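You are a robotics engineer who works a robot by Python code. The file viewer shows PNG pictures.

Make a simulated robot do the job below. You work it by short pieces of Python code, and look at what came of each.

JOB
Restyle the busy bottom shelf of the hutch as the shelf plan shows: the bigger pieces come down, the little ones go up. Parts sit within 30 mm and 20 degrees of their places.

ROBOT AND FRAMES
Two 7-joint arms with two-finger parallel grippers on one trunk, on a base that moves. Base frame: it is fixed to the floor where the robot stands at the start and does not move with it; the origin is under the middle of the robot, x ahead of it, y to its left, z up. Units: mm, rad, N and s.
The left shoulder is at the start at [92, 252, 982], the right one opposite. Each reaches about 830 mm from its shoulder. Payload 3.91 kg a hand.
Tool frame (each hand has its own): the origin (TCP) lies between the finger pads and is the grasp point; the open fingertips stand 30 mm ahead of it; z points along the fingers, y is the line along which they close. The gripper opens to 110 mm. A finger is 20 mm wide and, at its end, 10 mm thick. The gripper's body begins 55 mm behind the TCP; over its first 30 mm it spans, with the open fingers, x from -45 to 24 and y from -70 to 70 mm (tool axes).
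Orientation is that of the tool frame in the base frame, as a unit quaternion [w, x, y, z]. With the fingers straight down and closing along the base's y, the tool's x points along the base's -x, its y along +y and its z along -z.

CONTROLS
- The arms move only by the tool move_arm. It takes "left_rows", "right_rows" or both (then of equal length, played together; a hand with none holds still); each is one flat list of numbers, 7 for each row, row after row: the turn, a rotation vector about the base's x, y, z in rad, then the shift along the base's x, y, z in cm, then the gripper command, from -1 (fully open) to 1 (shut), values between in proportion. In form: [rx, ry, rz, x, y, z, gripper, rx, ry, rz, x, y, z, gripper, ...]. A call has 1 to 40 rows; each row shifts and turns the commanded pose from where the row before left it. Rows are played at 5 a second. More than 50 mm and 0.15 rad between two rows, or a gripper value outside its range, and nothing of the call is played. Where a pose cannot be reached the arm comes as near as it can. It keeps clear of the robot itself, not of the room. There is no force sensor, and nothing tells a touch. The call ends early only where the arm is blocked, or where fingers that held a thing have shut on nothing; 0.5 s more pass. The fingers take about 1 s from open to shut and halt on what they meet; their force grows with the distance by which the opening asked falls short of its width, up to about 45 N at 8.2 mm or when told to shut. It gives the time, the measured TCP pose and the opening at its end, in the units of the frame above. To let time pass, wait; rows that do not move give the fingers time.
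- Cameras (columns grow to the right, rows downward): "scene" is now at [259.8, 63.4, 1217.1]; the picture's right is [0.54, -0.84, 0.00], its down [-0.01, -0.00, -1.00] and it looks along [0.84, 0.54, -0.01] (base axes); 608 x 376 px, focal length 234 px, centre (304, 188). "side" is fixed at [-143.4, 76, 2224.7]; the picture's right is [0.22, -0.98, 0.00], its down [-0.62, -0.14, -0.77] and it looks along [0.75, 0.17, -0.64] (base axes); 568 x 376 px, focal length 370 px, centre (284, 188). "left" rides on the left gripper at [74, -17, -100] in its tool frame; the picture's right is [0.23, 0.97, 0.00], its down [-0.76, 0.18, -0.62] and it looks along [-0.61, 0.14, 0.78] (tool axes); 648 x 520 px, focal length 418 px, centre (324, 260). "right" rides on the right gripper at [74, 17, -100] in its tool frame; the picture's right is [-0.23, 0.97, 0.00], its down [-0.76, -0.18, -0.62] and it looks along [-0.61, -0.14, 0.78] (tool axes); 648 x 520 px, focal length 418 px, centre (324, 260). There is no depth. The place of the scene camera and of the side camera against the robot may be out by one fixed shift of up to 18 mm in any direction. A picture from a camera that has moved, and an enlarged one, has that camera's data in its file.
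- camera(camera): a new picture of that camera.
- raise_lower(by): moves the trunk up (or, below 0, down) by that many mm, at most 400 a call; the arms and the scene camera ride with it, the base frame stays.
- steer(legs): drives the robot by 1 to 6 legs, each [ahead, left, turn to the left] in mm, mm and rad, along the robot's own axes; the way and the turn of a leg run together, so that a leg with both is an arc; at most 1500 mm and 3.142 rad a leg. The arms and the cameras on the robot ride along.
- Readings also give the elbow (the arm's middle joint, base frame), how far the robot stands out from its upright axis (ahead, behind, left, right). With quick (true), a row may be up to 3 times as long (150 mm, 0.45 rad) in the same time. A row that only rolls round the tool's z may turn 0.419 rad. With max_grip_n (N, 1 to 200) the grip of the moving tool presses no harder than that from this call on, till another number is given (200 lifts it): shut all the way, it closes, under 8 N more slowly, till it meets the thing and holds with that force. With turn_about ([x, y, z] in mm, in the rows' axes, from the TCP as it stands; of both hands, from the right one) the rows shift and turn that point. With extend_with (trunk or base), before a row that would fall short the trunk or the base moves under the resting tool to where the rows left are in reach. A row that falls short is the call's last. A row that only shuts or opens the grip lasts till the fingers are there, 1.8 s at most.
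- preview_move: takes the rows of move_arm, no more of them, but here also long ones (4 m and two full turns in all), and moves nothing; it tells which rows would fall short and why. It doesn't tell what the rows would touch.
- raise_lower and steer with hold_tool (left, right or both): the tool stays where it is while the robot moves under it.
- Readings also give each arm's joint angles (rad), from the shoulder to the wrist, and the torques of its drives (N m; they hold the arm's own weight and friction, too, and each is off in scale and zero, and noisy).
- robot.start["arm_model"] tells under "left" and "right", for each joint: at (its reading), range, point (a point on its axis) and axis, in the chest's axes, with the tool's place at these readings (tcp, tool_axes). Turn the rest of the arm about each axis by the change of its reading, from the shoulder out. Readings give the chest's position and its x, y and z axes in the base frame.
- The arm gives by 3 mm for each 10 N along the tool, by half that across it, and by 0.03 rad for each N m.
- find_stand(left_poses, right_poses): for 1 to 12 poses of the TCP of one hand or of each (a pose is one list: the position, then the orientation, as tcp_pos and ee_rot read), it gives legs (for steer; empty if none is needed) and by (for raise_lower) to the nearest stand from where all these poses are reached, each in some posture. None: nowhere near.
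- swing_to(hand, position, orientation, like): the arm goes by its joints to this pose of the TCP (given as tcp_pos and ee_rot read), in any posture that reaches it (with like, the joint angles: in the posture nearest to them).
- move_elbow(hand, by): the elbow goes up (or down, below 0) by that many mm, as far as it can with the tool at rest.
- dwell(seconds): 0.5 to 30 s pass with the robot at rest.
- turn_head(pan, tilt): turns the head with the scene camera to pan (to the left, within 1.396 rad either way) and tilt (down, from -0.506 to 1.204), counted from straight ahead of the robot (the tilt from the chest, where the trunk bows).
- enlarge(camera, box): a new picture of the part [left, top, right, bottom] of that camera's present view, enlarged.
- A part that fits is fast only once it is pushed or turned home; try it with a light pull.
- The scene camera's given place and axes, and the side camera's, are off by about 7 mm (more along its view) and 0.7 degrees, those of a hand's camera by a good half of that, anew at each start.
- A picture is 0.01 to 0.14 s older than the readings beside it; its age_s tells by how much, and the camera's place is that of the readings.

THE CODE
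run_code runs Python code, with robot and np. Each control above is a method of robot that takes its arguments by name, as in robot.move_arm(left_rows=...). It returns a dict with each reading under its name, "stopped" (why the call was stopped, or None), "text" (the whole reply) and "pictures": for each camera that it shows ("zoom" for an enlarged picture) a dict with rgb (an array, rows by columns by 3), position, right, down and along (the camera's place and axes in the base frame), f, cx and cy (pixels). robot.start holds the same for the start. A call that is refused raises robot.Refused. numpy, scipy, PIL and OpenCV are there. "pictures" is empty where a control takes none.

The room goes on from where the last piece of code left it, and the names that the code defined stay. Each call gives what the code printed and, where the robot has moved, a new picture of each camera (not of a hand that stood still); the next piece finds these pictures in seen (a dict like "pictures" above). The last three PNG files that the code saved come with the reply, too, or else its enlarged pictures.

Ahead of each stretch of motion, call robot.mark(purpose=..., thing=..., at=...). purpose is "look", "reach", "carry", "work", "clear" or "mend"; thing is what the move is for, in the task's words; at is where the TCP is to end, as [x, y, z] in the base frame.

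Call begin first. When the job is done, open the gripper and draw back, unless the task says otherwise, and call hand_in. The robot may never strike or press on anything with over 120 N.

Request:
begin()

```text
The code runs in /workdir/runs/start0.
time: 0.0
left_tcp_pos: [439.9, 405.3, 999.5]
left_ee_rot: [0.0, 0.0, 1.0, 0.0]
left_opening: 110.1
left_joint angles: [0.377, 2.084, 0.565, 1.848, 2.119, -1.662, 0.517]
left_joint torques: [13.41, 7.24, 6.86, -3.76, 0.18, 0.06, 0.01]
left_elbow: [159.4, 535.0, 1147.6]
right_tcp_pos: [432.6, -29.6, 1000.1]
right_ee_rot: [0.001, 0.0, 1.0, 0.0]
right_opening: 109.9
right_joint angles: [2.388, 0.243, -1.124, 1.754, -1.29, 2.011, -1.529]
right_joint torques: [17.49, -0.63, 6.36, -3.36, -0.21, 0.26, -0.07]
right_elbow: [417.0, -301.7, 1053.3]
trunk travel left (down, up): [-240.0, 274.0]
robot x, y, heading: [-3.7, -0.7, 0.001]
stands out: [497.0, 322.0, 613.0, 372.0]
chest position: [76.0, -1.0, 993.1]
chest axes: [[0.8015, 0.0, -0.598], [0.0, 1.0, 0.0], [0.598, 0.0, 0.8015]]
head pan, tilt: [0.576, 0.009]
at 0 s; pictures: scene, right, left, side
```

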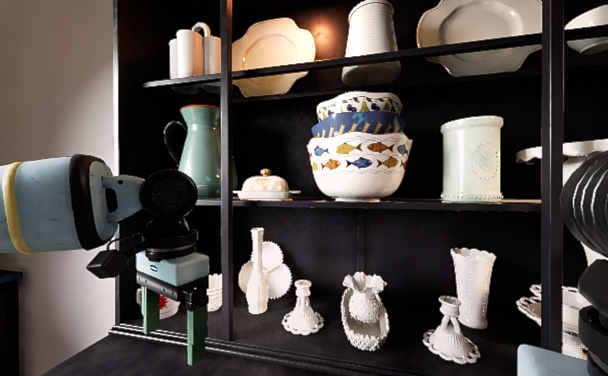

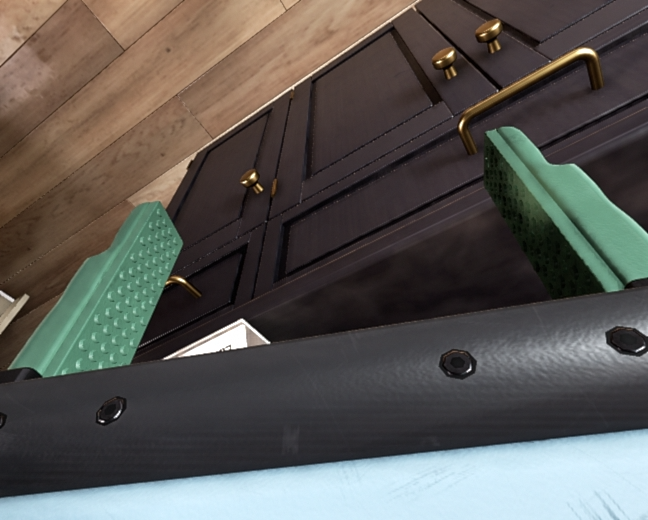

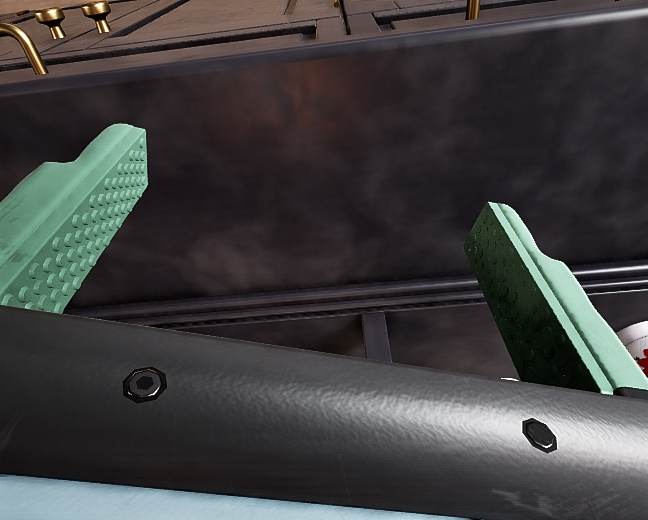

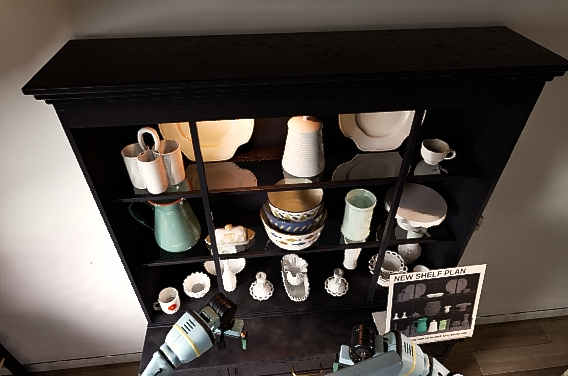

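```python
from PIL import Image
def save(p,name):
    Image.fromarray(p['rgb']).save(name)
r=robot.enlarge(camera='side',box=[380,255,500,350])
p=r['pictures']['zoom'];print(p['rgb'].shape,{k:v for k,v in p.items() if k!='rgb'});plan0=p
save(p,'a.png')
r=robot.enlarge(camera='side',box=[130,170,300,330]);save(r['pictures']['zoom'],'b.png')
r=robot.enlarge(camera='side',box=[270,170,460,330]);save(r['pictures']['zoom'],'c.png')
print(robot.start.keys()); print(robot.start['arm_model'])
for k,p in robot.start['pictures'].items(): print(k,{k:v for k,v in p.items() if k!='rgb'})
```

```text
(376, 568, 3) {'position': array([-143.4,   76. , 2224.7]), 'right': array([ 0.2205, -0.9754,  0.    ]), 'down': array([-0.6243, -0.1411, -0.7683]), 'along': array([ 0.7494,  0.1694, -0.64  ]), 'f': 1462.7, 'cx': -333.4, 'cy': -265.2, 'age_s': 0.089}
dict_keys(['stopped', 'text', 'time', 'left_tcp_pos', 'left_ee_rot', 'left_opening', 'left_joint angles', 'left_joint torques', 'left_elbow', 'right_tcp_pos', 'right_ee_rot', 'right_opening', 'right_joint angles', 'right_joint torques', 'right_elbow', 'trunk travel left (down, up)', 'robot x, y, heading', 'stands out', 'chest position', 'chest axes', 'head pan, tilt', 'pictures', 'arm_model'])
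{'left': {'at': [0.37682, 2.08462, 0.56566, 1.84813, 2.11883, -1.6619, 0.51732], 'range': [[-1.15192, 2.96706], [-0.40143, 2.56563], [-2.56563, 2.56563], [0.03491, 2.51327], [-2.86234, 2.86234], [-2.00713, 2.00713], [-3.00197, 3.00197]], 'point': [[20.0, 182.0, 0.0], [20.0, 252.0, 0.0], [1.9, 338.9, 45.6], [-21.8, 533.9, 174.5], [40.9, 508.5, 251.9], [174.4, 405.8, 375.4], [207.3, 405.8, 331.3]], 'axis': [[0.0, -1.0, 0.0], [0.9298, 0.0, 0.368], [0.1809, -0.8708, -0.4571], [0.7689, 0.415, -0.4863], [-0.6393, 0.4918, -0.5911], [-0.3954, -0.8696, -0.2958], [-0.5986, -0.0003, 0.8011]], 'slides': [False, False, False, False, False, False, False], 'tcp': [288.1, 405.9, 223.2], 'tool_axes': [[-0.8011, -0.0008, -0.5986], [-0.0008, 1.0, -0.0002], [0.5986, 0.0003, -0.8011]]}, 'right': {'at': [2.38709, 0.24312, -1.12347, 1.75371, -1.2905, 2.00992, -1.52873], 'range': [[-1.15192, 2.96706], [-0.40143, 2.56563], [-2.56563, 2.56563], [0.03491, 2.51327], [-2.86234, 2.86234], [-2.00713, 2.00713], [-3.00197, 3.00197]], 'point': [[20.0, -182.0, 0.0], [20.0, -252.0, 0.0], [86.4, -276.0, 70.6], [236.2, -305.9, 249.0], [227.0, -219.3, 303.6], [167.5, -30.4, 370.1], [200.4, -30.4, 326.0]], 'axis': [[0.0, -1.0, 0.0], [0.7286, 0.0, -0.6849], [0.6648, -0.2407, 0.7072], [-0.7282, -0.4198, 0.5417], [-0.2846, 0.9043, 0.3182], [-0.8005, -0.0416, -0.5979], [0.5984, 0.0001, -0.8012]], 'slides': [False, False, False, False, False, False, False], 'tcp': [281.2, -30.4, 217.8], 'tool_axes': [[-0.8012, 0.0005, -0.5984], [0.0003, 1.0, 0.0004], [0.5984, 0.0001, -0.8012]]}}
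scene {'position': array([ 259.8,   63.4, 1217.1]), 'right': array([ 0.5447, -0.8386,  0.    ]), 'down': array([-0.007 , -0.0046, -1.    ]), 'along': array([ 0.8386,  0.5447, -0.0084]), 'f': 233.7, 'cx': 304.0, 'cy': 188.0, 'age_s': 0.098}
right {'position': array([ 356.2,  -12.7, 1100. ]), 'right': array([ 2.273e-01,  9.738e-01, -3.000e-04]), 'down': array([ 0.7611, -0.1774,  0.6238]), 'along': array([ 0.6075, -0.142 , -0.7815]), 'f': 418.5, 'cx': 324.0, 'cy': 260.0, 'age_s': 0.101}
left {'position': array([ 366. ,  388.9, 1102. ]), 'right': array([-0.2288,  0.9735,  0.001 ]), 'down': array([0.761 , 0.1782, 0.6238]), 'along': array([ 0.607 ,  0.1435, -0.7816]), 'f': 418.5, 'cx': 324.0, 'cy': 260.0, 'age_s': 0.095}
side {'position': array([-143.4,   76. , 2224.7]), 'right': array([ 0.2205, -0.9754,  0.    ]), 'down': array([-0.6243, -0.1411, -0.7683]), 'along': array([ 0.7494,  0.1694, -0.64  ]), 'f': 369.6, 'cx': 284.0, 'cy': 188.0, 'age_s': 0.089}
at 0 s; pictures: a.png, b.png, c.png
```

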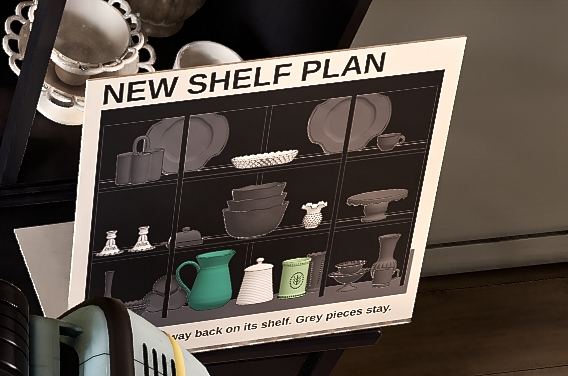

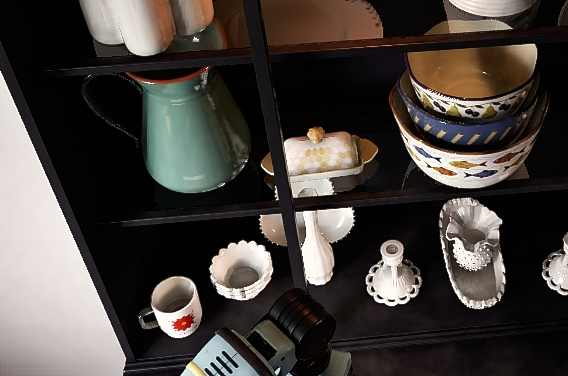

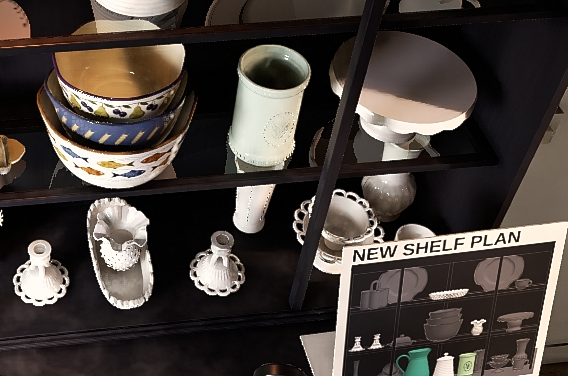

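```python
def zoom(cam,box,name=None,scale=1):
    p=robot.enlarge(camera=cam,box=[int(b) for b in box])['pictures']['zoom']
    if name:
        im=Image.fromarray(p['rgb'])
        if scale!=1: im=im.resize((int(im.width*scale),int(im.height*scale)),Image.LANCZOS)
        im.save(name)
    return p
z1=zoom('side',[385,262,490,325],'a.png',2)
z2=zoom('side',[383,290,478,352],'b.png',2)
z3=zoom('scene',[120,0,608,376],'c.png',2)
```

```text
at 0 s; pictures: a.png, b.png, c.png
```

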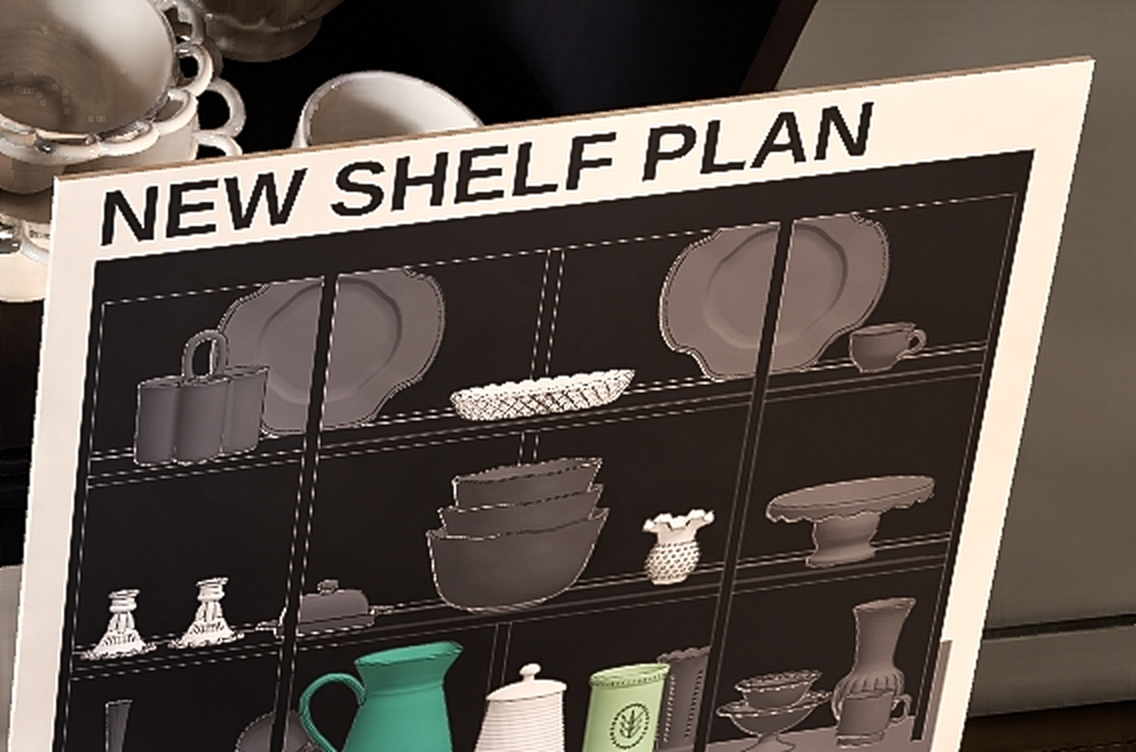

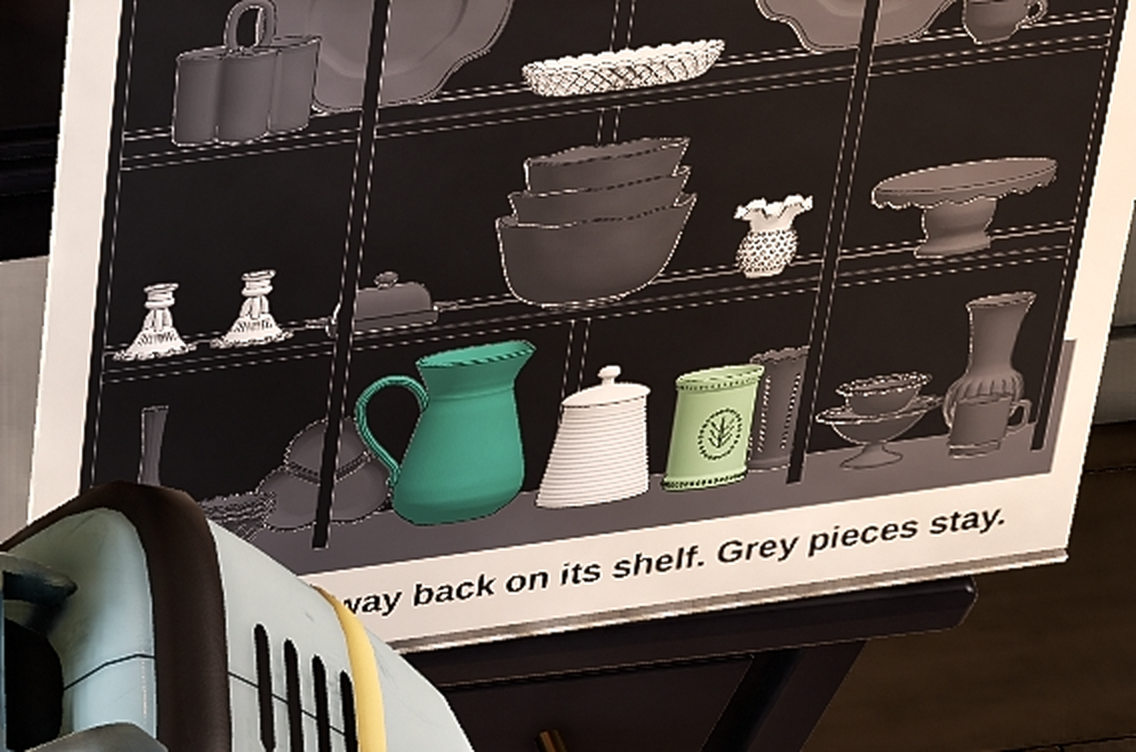

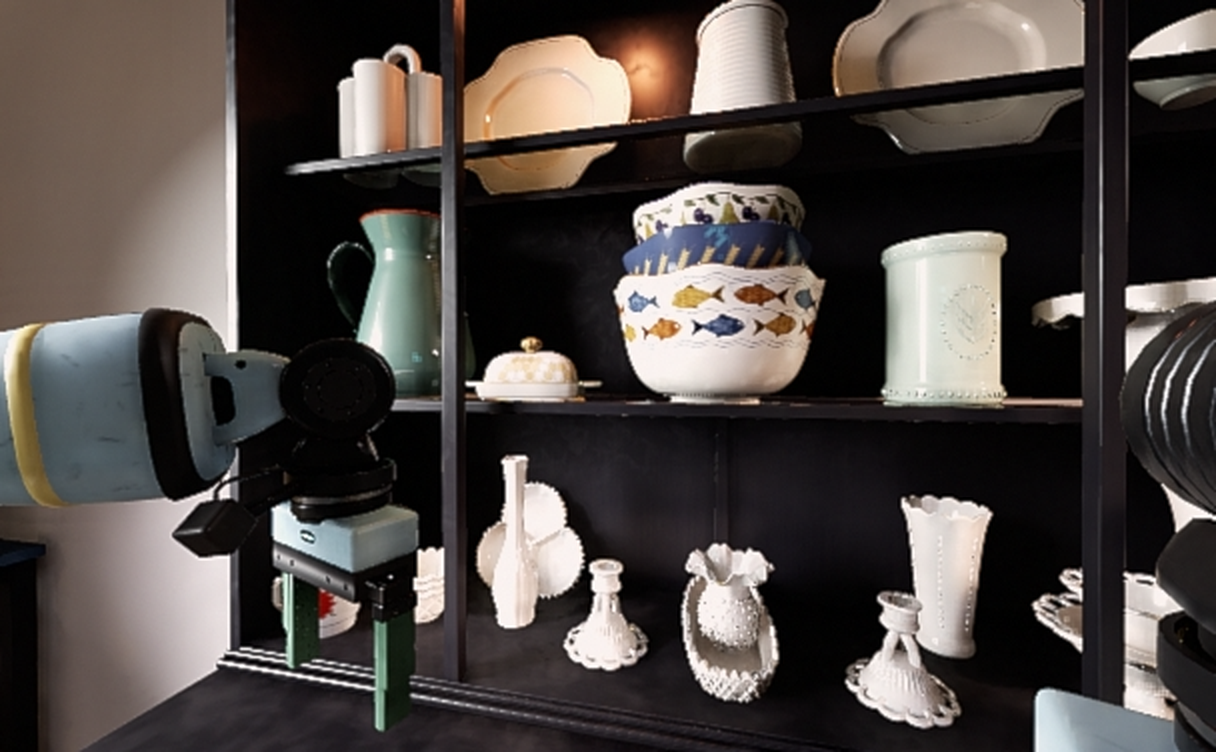

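```python
import cv2
from scipy.spatial.transform import Rotation as Rot
np.set_printoptions(precision=3,suppress=True,linewidth=160)
def ray(p,u,v):
    d=np.array(p['along'])+np.array(p['right'])*(u-p['cx'])/p['f']+np.array(p['down'])*(v-p['cy'])/p['f']
    return np.array(p['position'],float),d/np.linalg.norm(d)
def proj(p,X):
    d=np.atleast_2d(X)-np.array(p['position'])
    z=d@p['along']
    return np.stack([p['cx']+p['f']*(d@p['right'])/z,p['cy']+p['f']*(d@p['down'])/z],1).squeeze()
def tri(*obs):
    A=np.zeros((3,3));b=np.zeros(3);R=[ray(*o) for o in obs]
    for o,d in R:
        M=np.eye(3)-np.outer(d,d);A+=M;b+=M@o
    X=np.linalg.solve(A,b)
    return X,[round(float(np.linalg.norm(np.cross(X-o,d))),1) for o,d in R]
def onz(p,u,v,z):
    o,d=ray(p,u,v);return o+d*(z-o[2])/d[2]
def up(p,s,gamma=1.0):
    q=dict(p);im=Image.fromarray(p['rgb']);im=im.resize((int(im.width*s),int(im.height*s)),Image.LANCZOS)
    a=np.array(im)
    if gamma!=1: a=(255*(a/255.)**gamma).astype(np.uint8)
    q['rgb']=a;q['f']=p['f']*s;q['cx']=p['cx']*s;q['cy']=p['cy']*s;return q
def Z(cam,box,name=None,s=2,g=0.7):
    q=up(zoom(cam,box),s,g)
    if name: save(q,name)
    return q
S0=robot.start['pictures']
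sA=Z('scene',[90,200,360,376],'a.png',g=0.55)
dA=Z('side',[120,240,310,366],'b.png',g=0.55)
dB=Z('side',[280,240,470,366],'c.png',g=0.55)
```

```text
at 0 s; pictures: a.png, b.png, c.png
```

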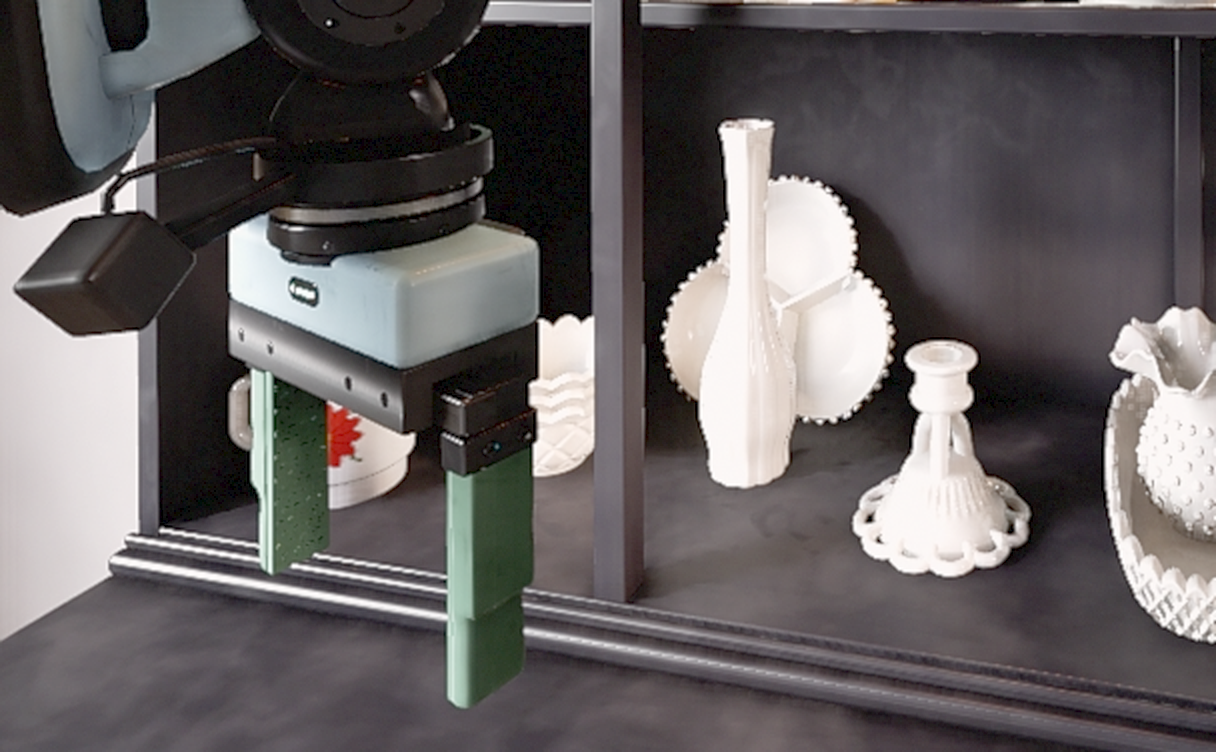

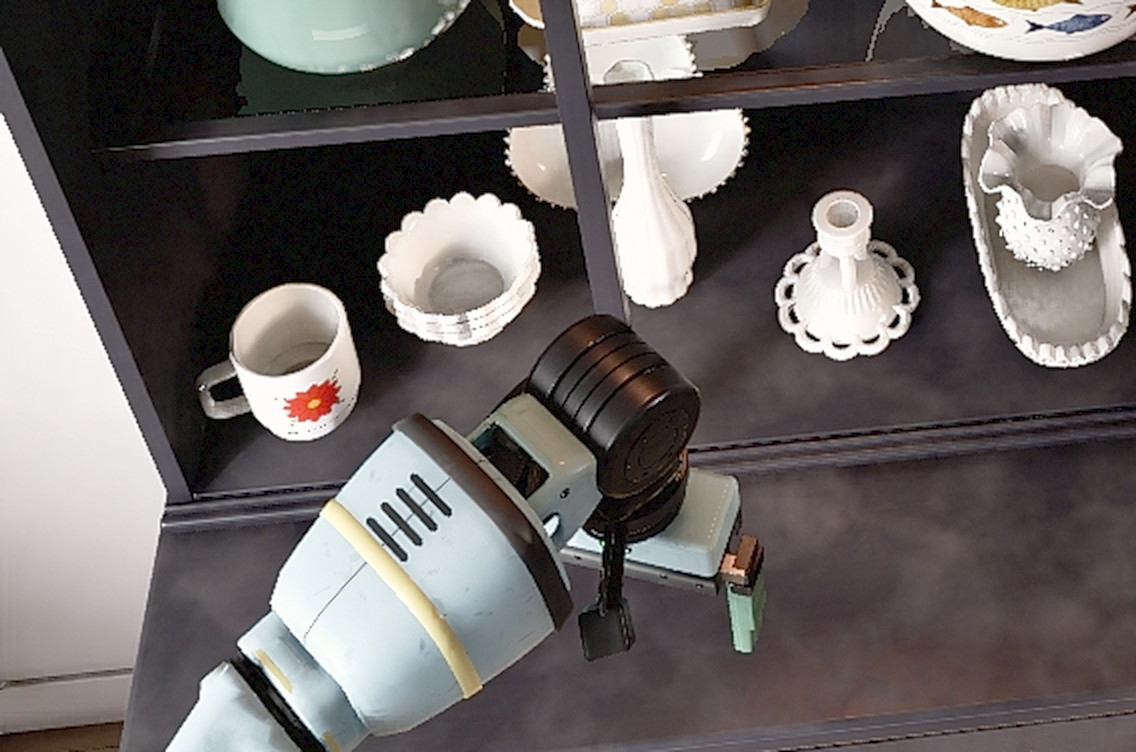

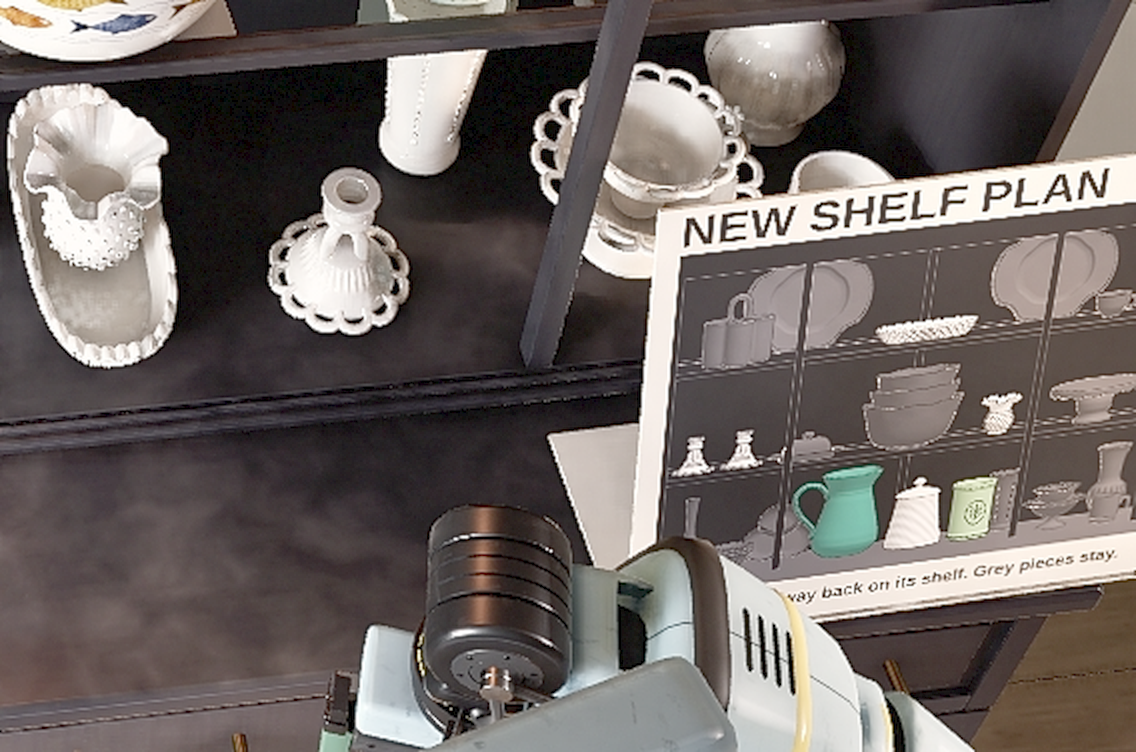

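```python
print('candle L top',tri((sA,941,352),(dA,842,212)))
print('bud top',tri((sA,747,122),(dA,630,70)))
print('hutch left foot',tri((sA,159,532),(dA,192,498)))
print('moulding corner',tri((sA,110,572),(dA,161,530)))
print('finger',tri((sA,470,706),(dA,742,652)))
sB=Z('scene',[320,200,590,376],'a.png',g=0.55)
sC=Z('scene',[100,60,370,236],'b.png',g=0.55)
dC=Z('side',[90,150,280,276],'c.png',g=0.55)
```

```text
candle L top (array([743.824, 376.746, 979.777]), [3.7, 3.7])
bud top (array([ 731.89 ,  514.903, 1102.473]), [6.5, 6.5])
hutch left foot (array([498.048, 757.486, 876.577]), [4.4, 4.4])
moulding corner (array([481.538, 776.429, 856.129]), [5.0, 5.0])
finger (array([432.271, 346.417, 986.392]), [0.2, 0.2])
at 0 s; pictures: a.png, b.png, c.png
```

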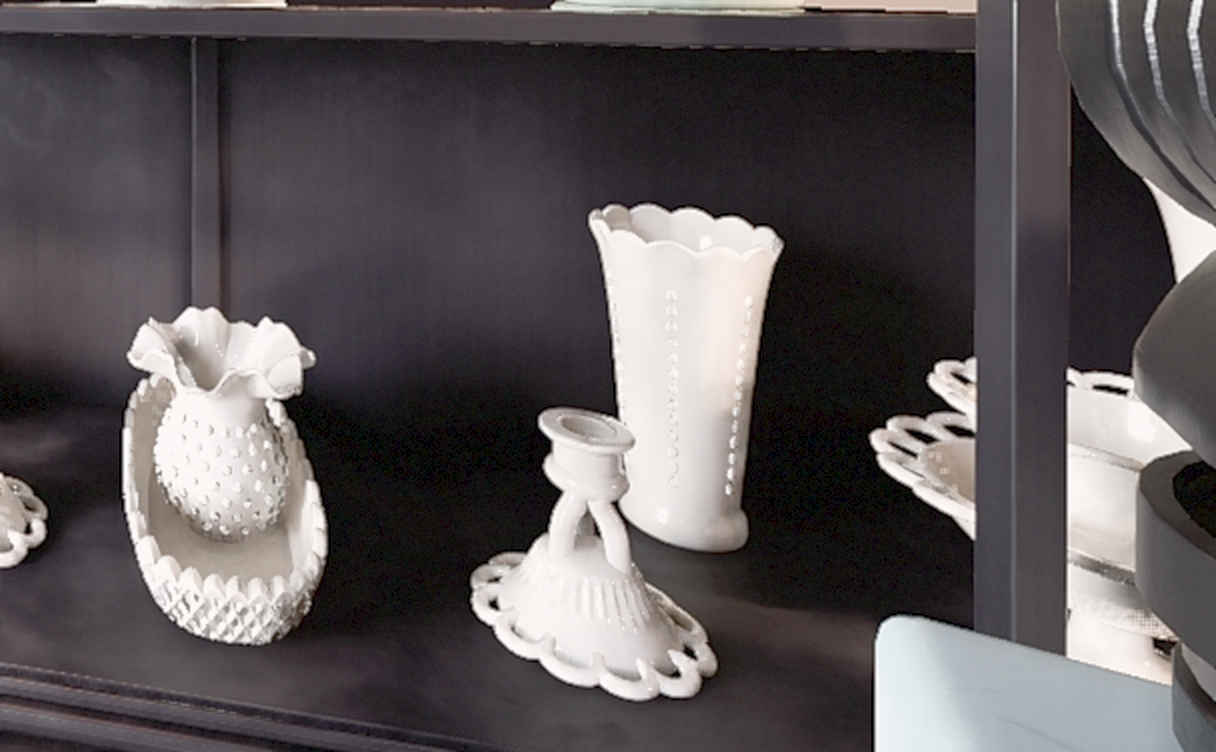

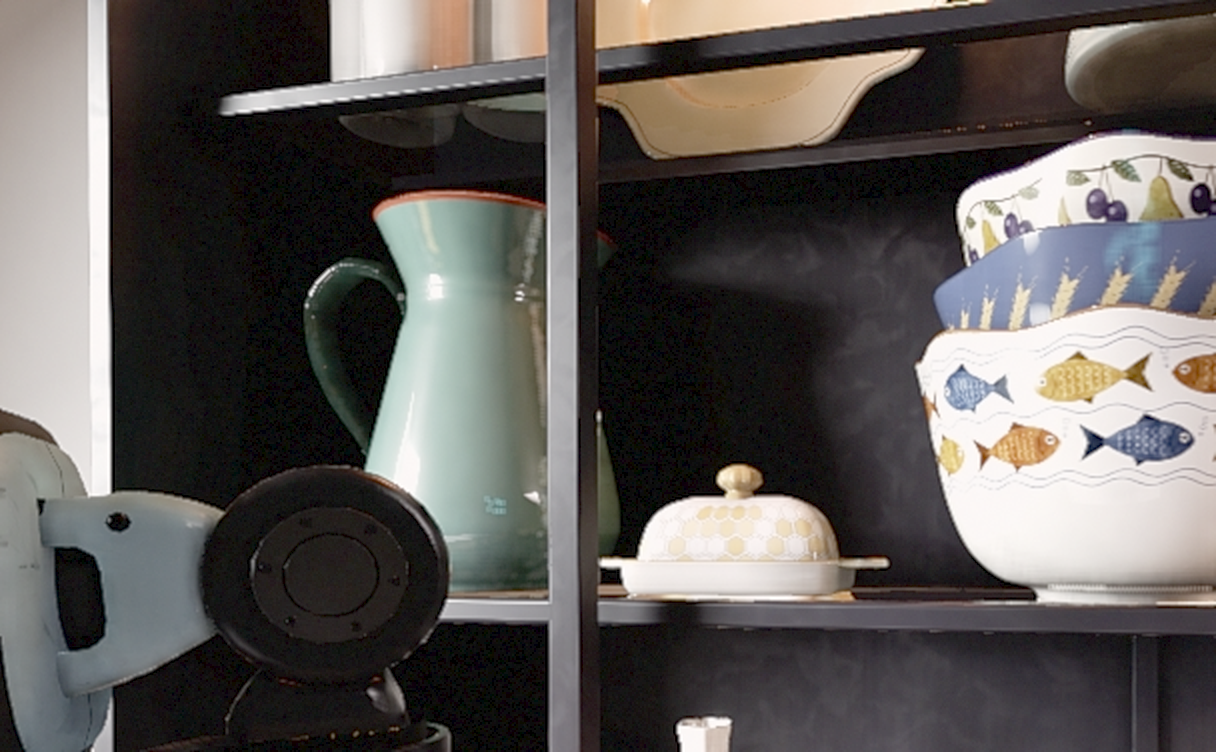

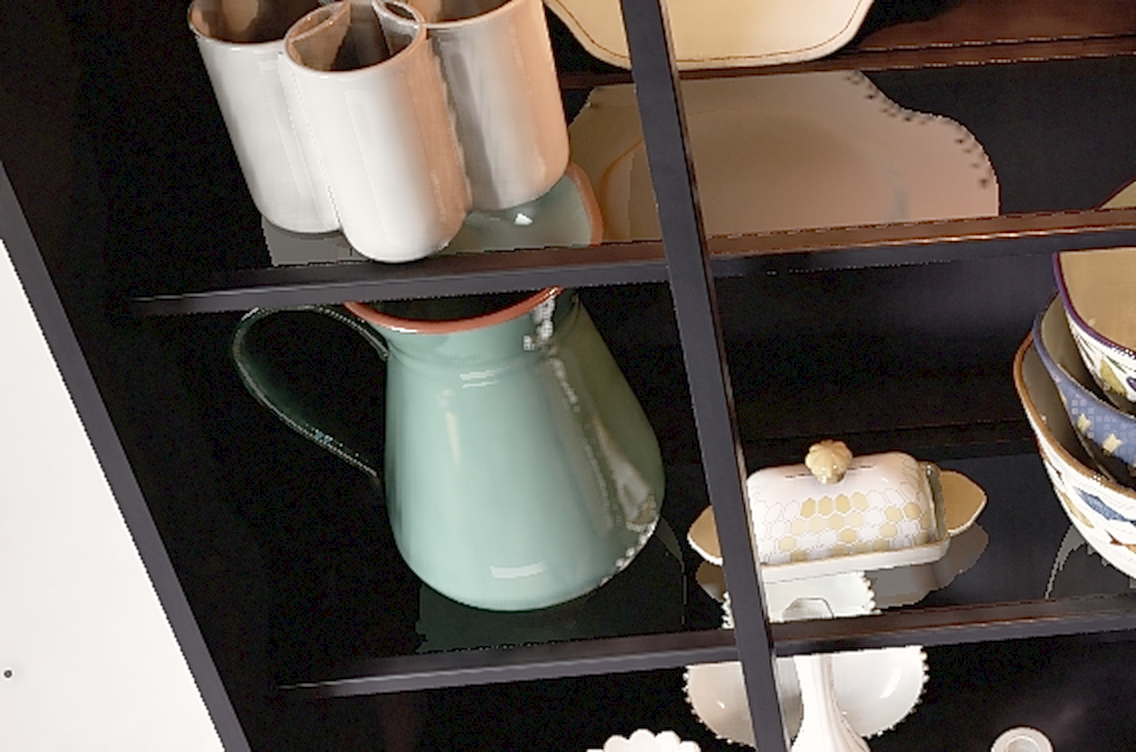

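```python
print('candle R top',tri((sB,587,427),(dB,351,190)))
print('butter knob',tri((sC,739,481),(dC,828,460)))
for z in (877,):
    print('mull L foot scene',onz(sA,595,600,z),onz(sA,626,603,z),onz(sA,644,592,z))
    print('mull R foot side',onz(dB,526,371,z),onz(dB,552,369,z),onz(dB,520,350,z))
    print('left foot',onz(sA,159,532,z),onz(dA,192,498,z))
    print('front line scene',onz(sA,1216,668,z),onz(sB,480,750,z))
    print('front line side',onz(dA,700,447,z),onz(dA,1136,407,z))
    print('bud base',onz(sA,749,470,z),onz(dA,658,280,z))
    print('mug',onz(dA,308,400,z),'bowl',onz(dA,465,305,z))
    print('tall vase',onz(sB,685,523,z),onz(dB,418,143,z))
    print('cand',onz(dA,847,300,z),onz(dB,340,275,z))
```

```text
candle R top (array([836.701,  68.933, 978.154]), [3.5, 3.5])
butter knob (array([ 727.742,  483.518, 1254.125]), [4.5, 4.5])
mull L foot scene [590.777 493.923 877.   ] [597.935 478.623 877.   ] [608.801 477.781 877.   ]
mull R foot side [788.443 -71.22  877.   ] [794.05  -88.817 877.   ] [804.556 -66.267 877.   ]
left foot [492.564 753.788 877.   ] [502.699 757.571 877.   ]
front line scene [717.736 210.115 877.   ] [727.586 108.151 877.   ]
front line side [612.65  440.848 877.   ] [707.646 158.428 877.   ]
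bud base [726.478 517.054 877.   ] [733.299 512.572 877.   ]
mug [587.287 715.405 877.   ] bowl [682.765 640.236 877.   ]
tall vase [975.968  25.839 877.   ] [971.957  19.43  877.   ]
cand [747.054 374.868 877.   ] [839.067  64.113 877.   ]
at 0 s; pictures: none, as the robot has not moved
```

```python
sD=Z('scene',[300,0,608,230],'a.png',g=0.6)
dD=Z('side',[240,100,390,200],'b.png',g=0.6)
dE=Z('side',[300,175,450,275],'c.png',g=0.6)
```

```text
at 0 s; pictures: a.png, b.png, c.png
```

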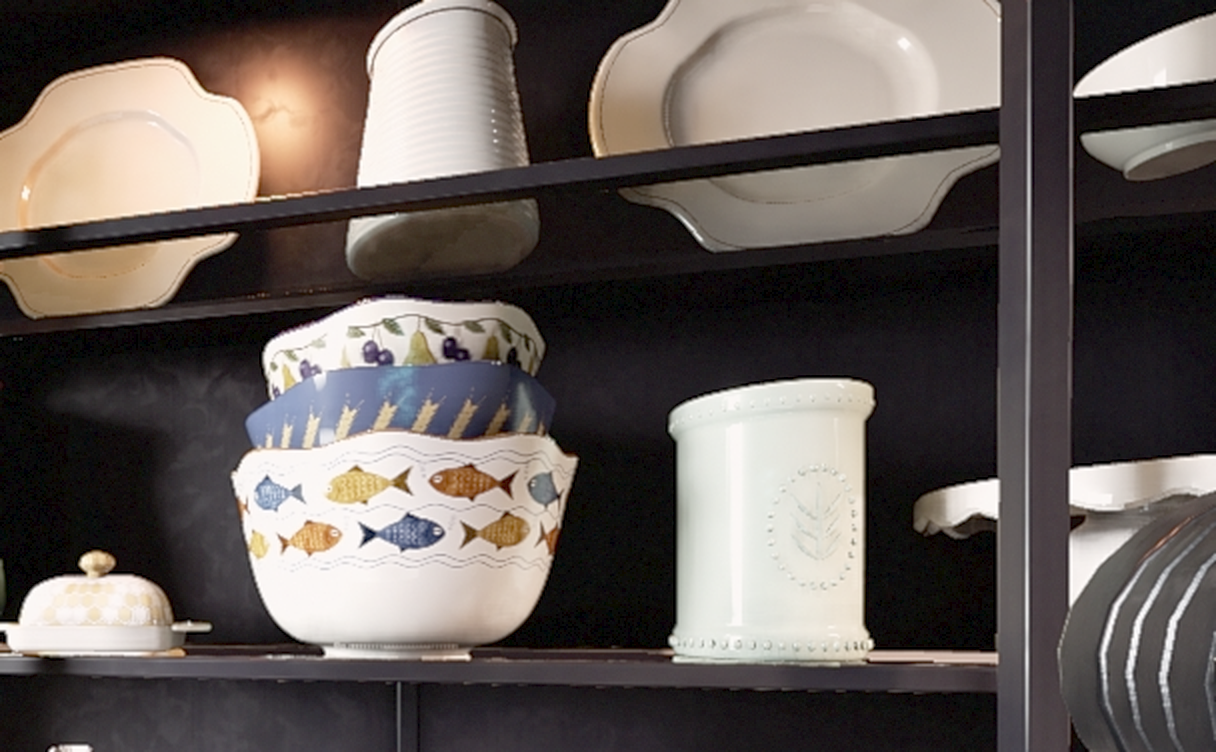

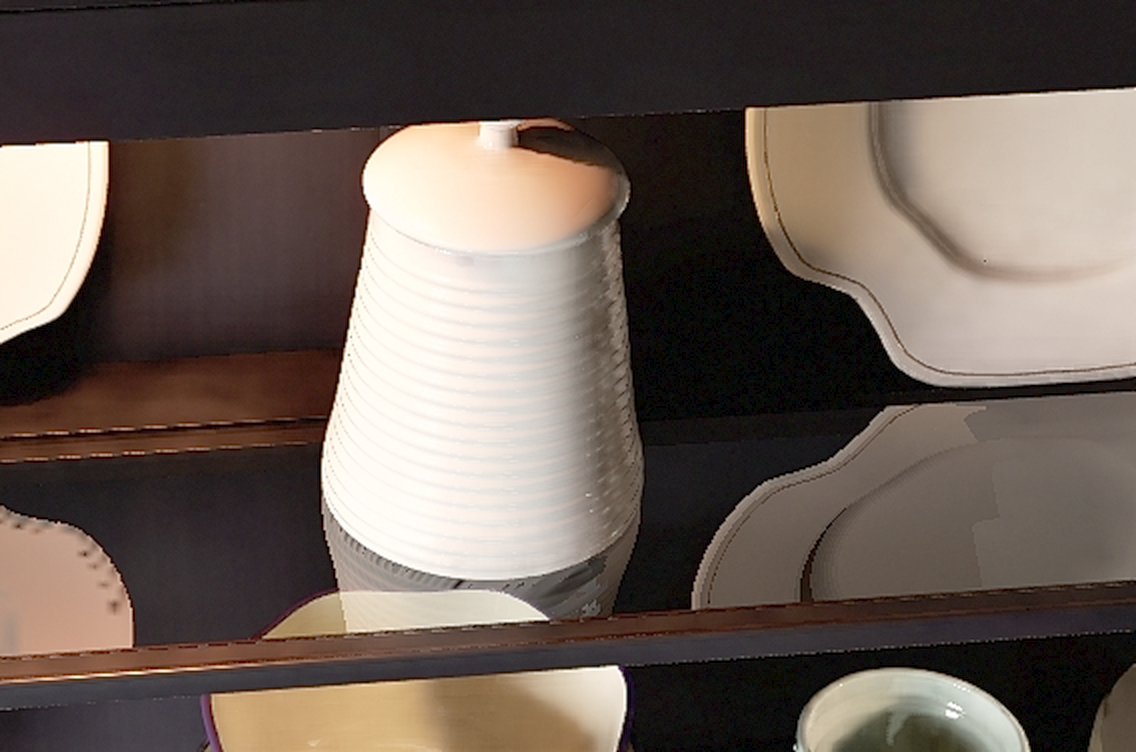

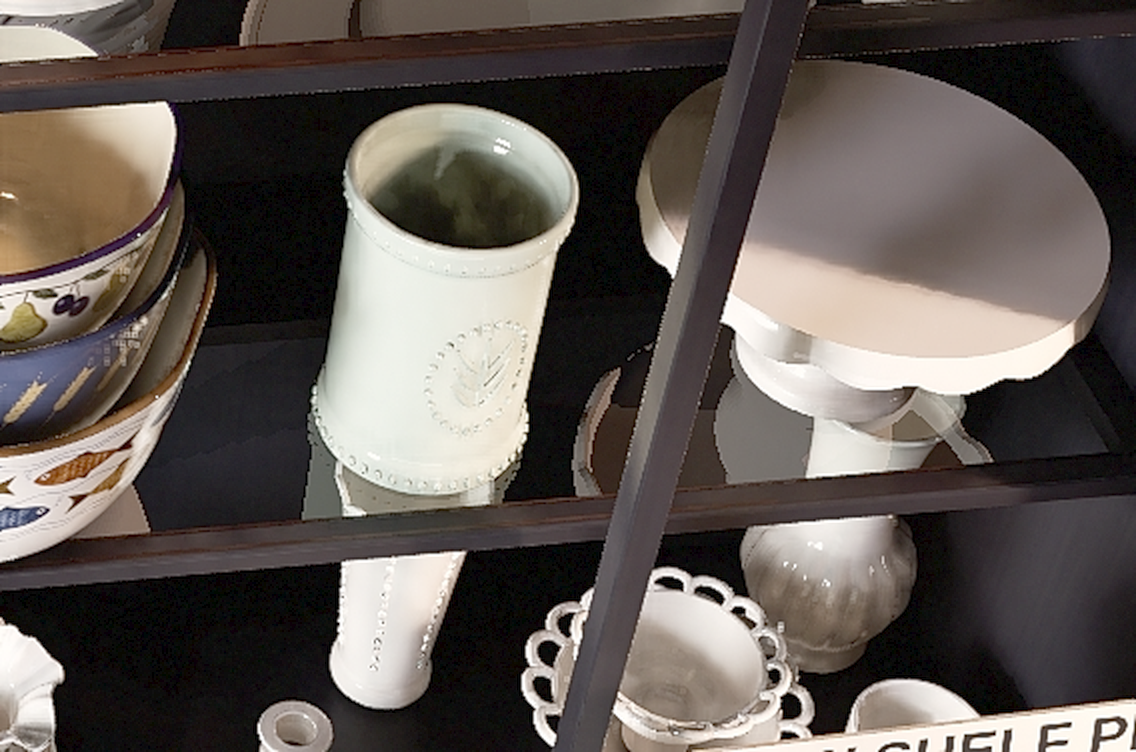

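```python
def q2R(q): return Rot.from_quat([q[1],q[2],q[3],q[0]]).as_matrix()
def R2q(R):
    q=Rot.from_matrix(R).as_quat();return [q[3],q[0],q[1],q[2]]
def boxlines(lo,hi):
    L=[];lo=np.array(lo,float);hi=np.array(hi,float)
    for ax in range(3):
        o=[i for i in range(3) if i!=ax]
        for a in (0,1):
            for b in (0,1):
                p=lo.copy();p[o[0]]=(lo,hi)[a][o[0]];p[o[1]]=(lo,hi)[b][o[1]];q=p.copy();q[ax]=hi[ax];L.append(np.array([p,q]))
    return L
def griplines(op):
    h=op/2
    return boxlines([-10,h,-55],[10,h+10,30])+boxlines([-10,-h-10,-55],[10,-h,30])+boxlines([-45,-70,-85],[24,70,-55])
def draw(p,lines,col=(255,0,0),img=None):
    a=p['rgb'].copy() if img is None else img
    for l in lines:
        l=np.array(l,float)
        if len(l)==2: l=np.linspace(l[0],l[1],30)
        z=(l-p['position'])@p['along'];uv=proj(p,l)
        for i in range(len(l)-1):
            if z[i]>5 and z[i+1]>5 and np.abs(uv[i:i+2]).max()<2e4:
                cv2.line(a,tuple(np.round((uv[i]-.5)*16).astype(int).tolist()),tuple(np.round((uv[i+1]-.5)*16).astype(int).tolist()),col,1,cv2.LINE_AA,4)
    return a
def pose(r,h): return np.array(r[h+'_tcp_pos'],float),q2R(r[h+'_ee_rot'])
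def gl(r,h):
    t,R=pose(r,h);return [l@R.T+t for l in griplines(r[h+'_opening'])]
st=robot.start
sF=Z('scene',[80,245,270,372],g=0.6);Image.fromarray(draw(sF,gl(st,'left'))).save('a.png')
lF=up(S0['left'],2,0.7);Image.fromarray(draw(lF,gl(st,'left'))).save('b.png')
dF=Z('side',[200,280,370,376],g=0.6);Image.fromarray(draw(dF,gl(st,'left')+gl(st,'right'))).save('c.png')
r=robot.preview_move(left_rows=[0,-1.57,0,-5,0,10,-1]);print(r['text'],r.keys())
```

```text
left hand would fall short: row 1 (row 1: joint 4 at its end (1 is at the shoulder); short by 22.0 mm and 0.314 rad; the last pose is in reach with the trunk moved by -100.0 mm; with extend_with the robot looks for a place from which the rows are in reach) dict_keys(['stopped', 'text', 'left hand would fall short', 'pictures'])
at 0 s; pictures: scene, side, a.png, b.png, c.png
```

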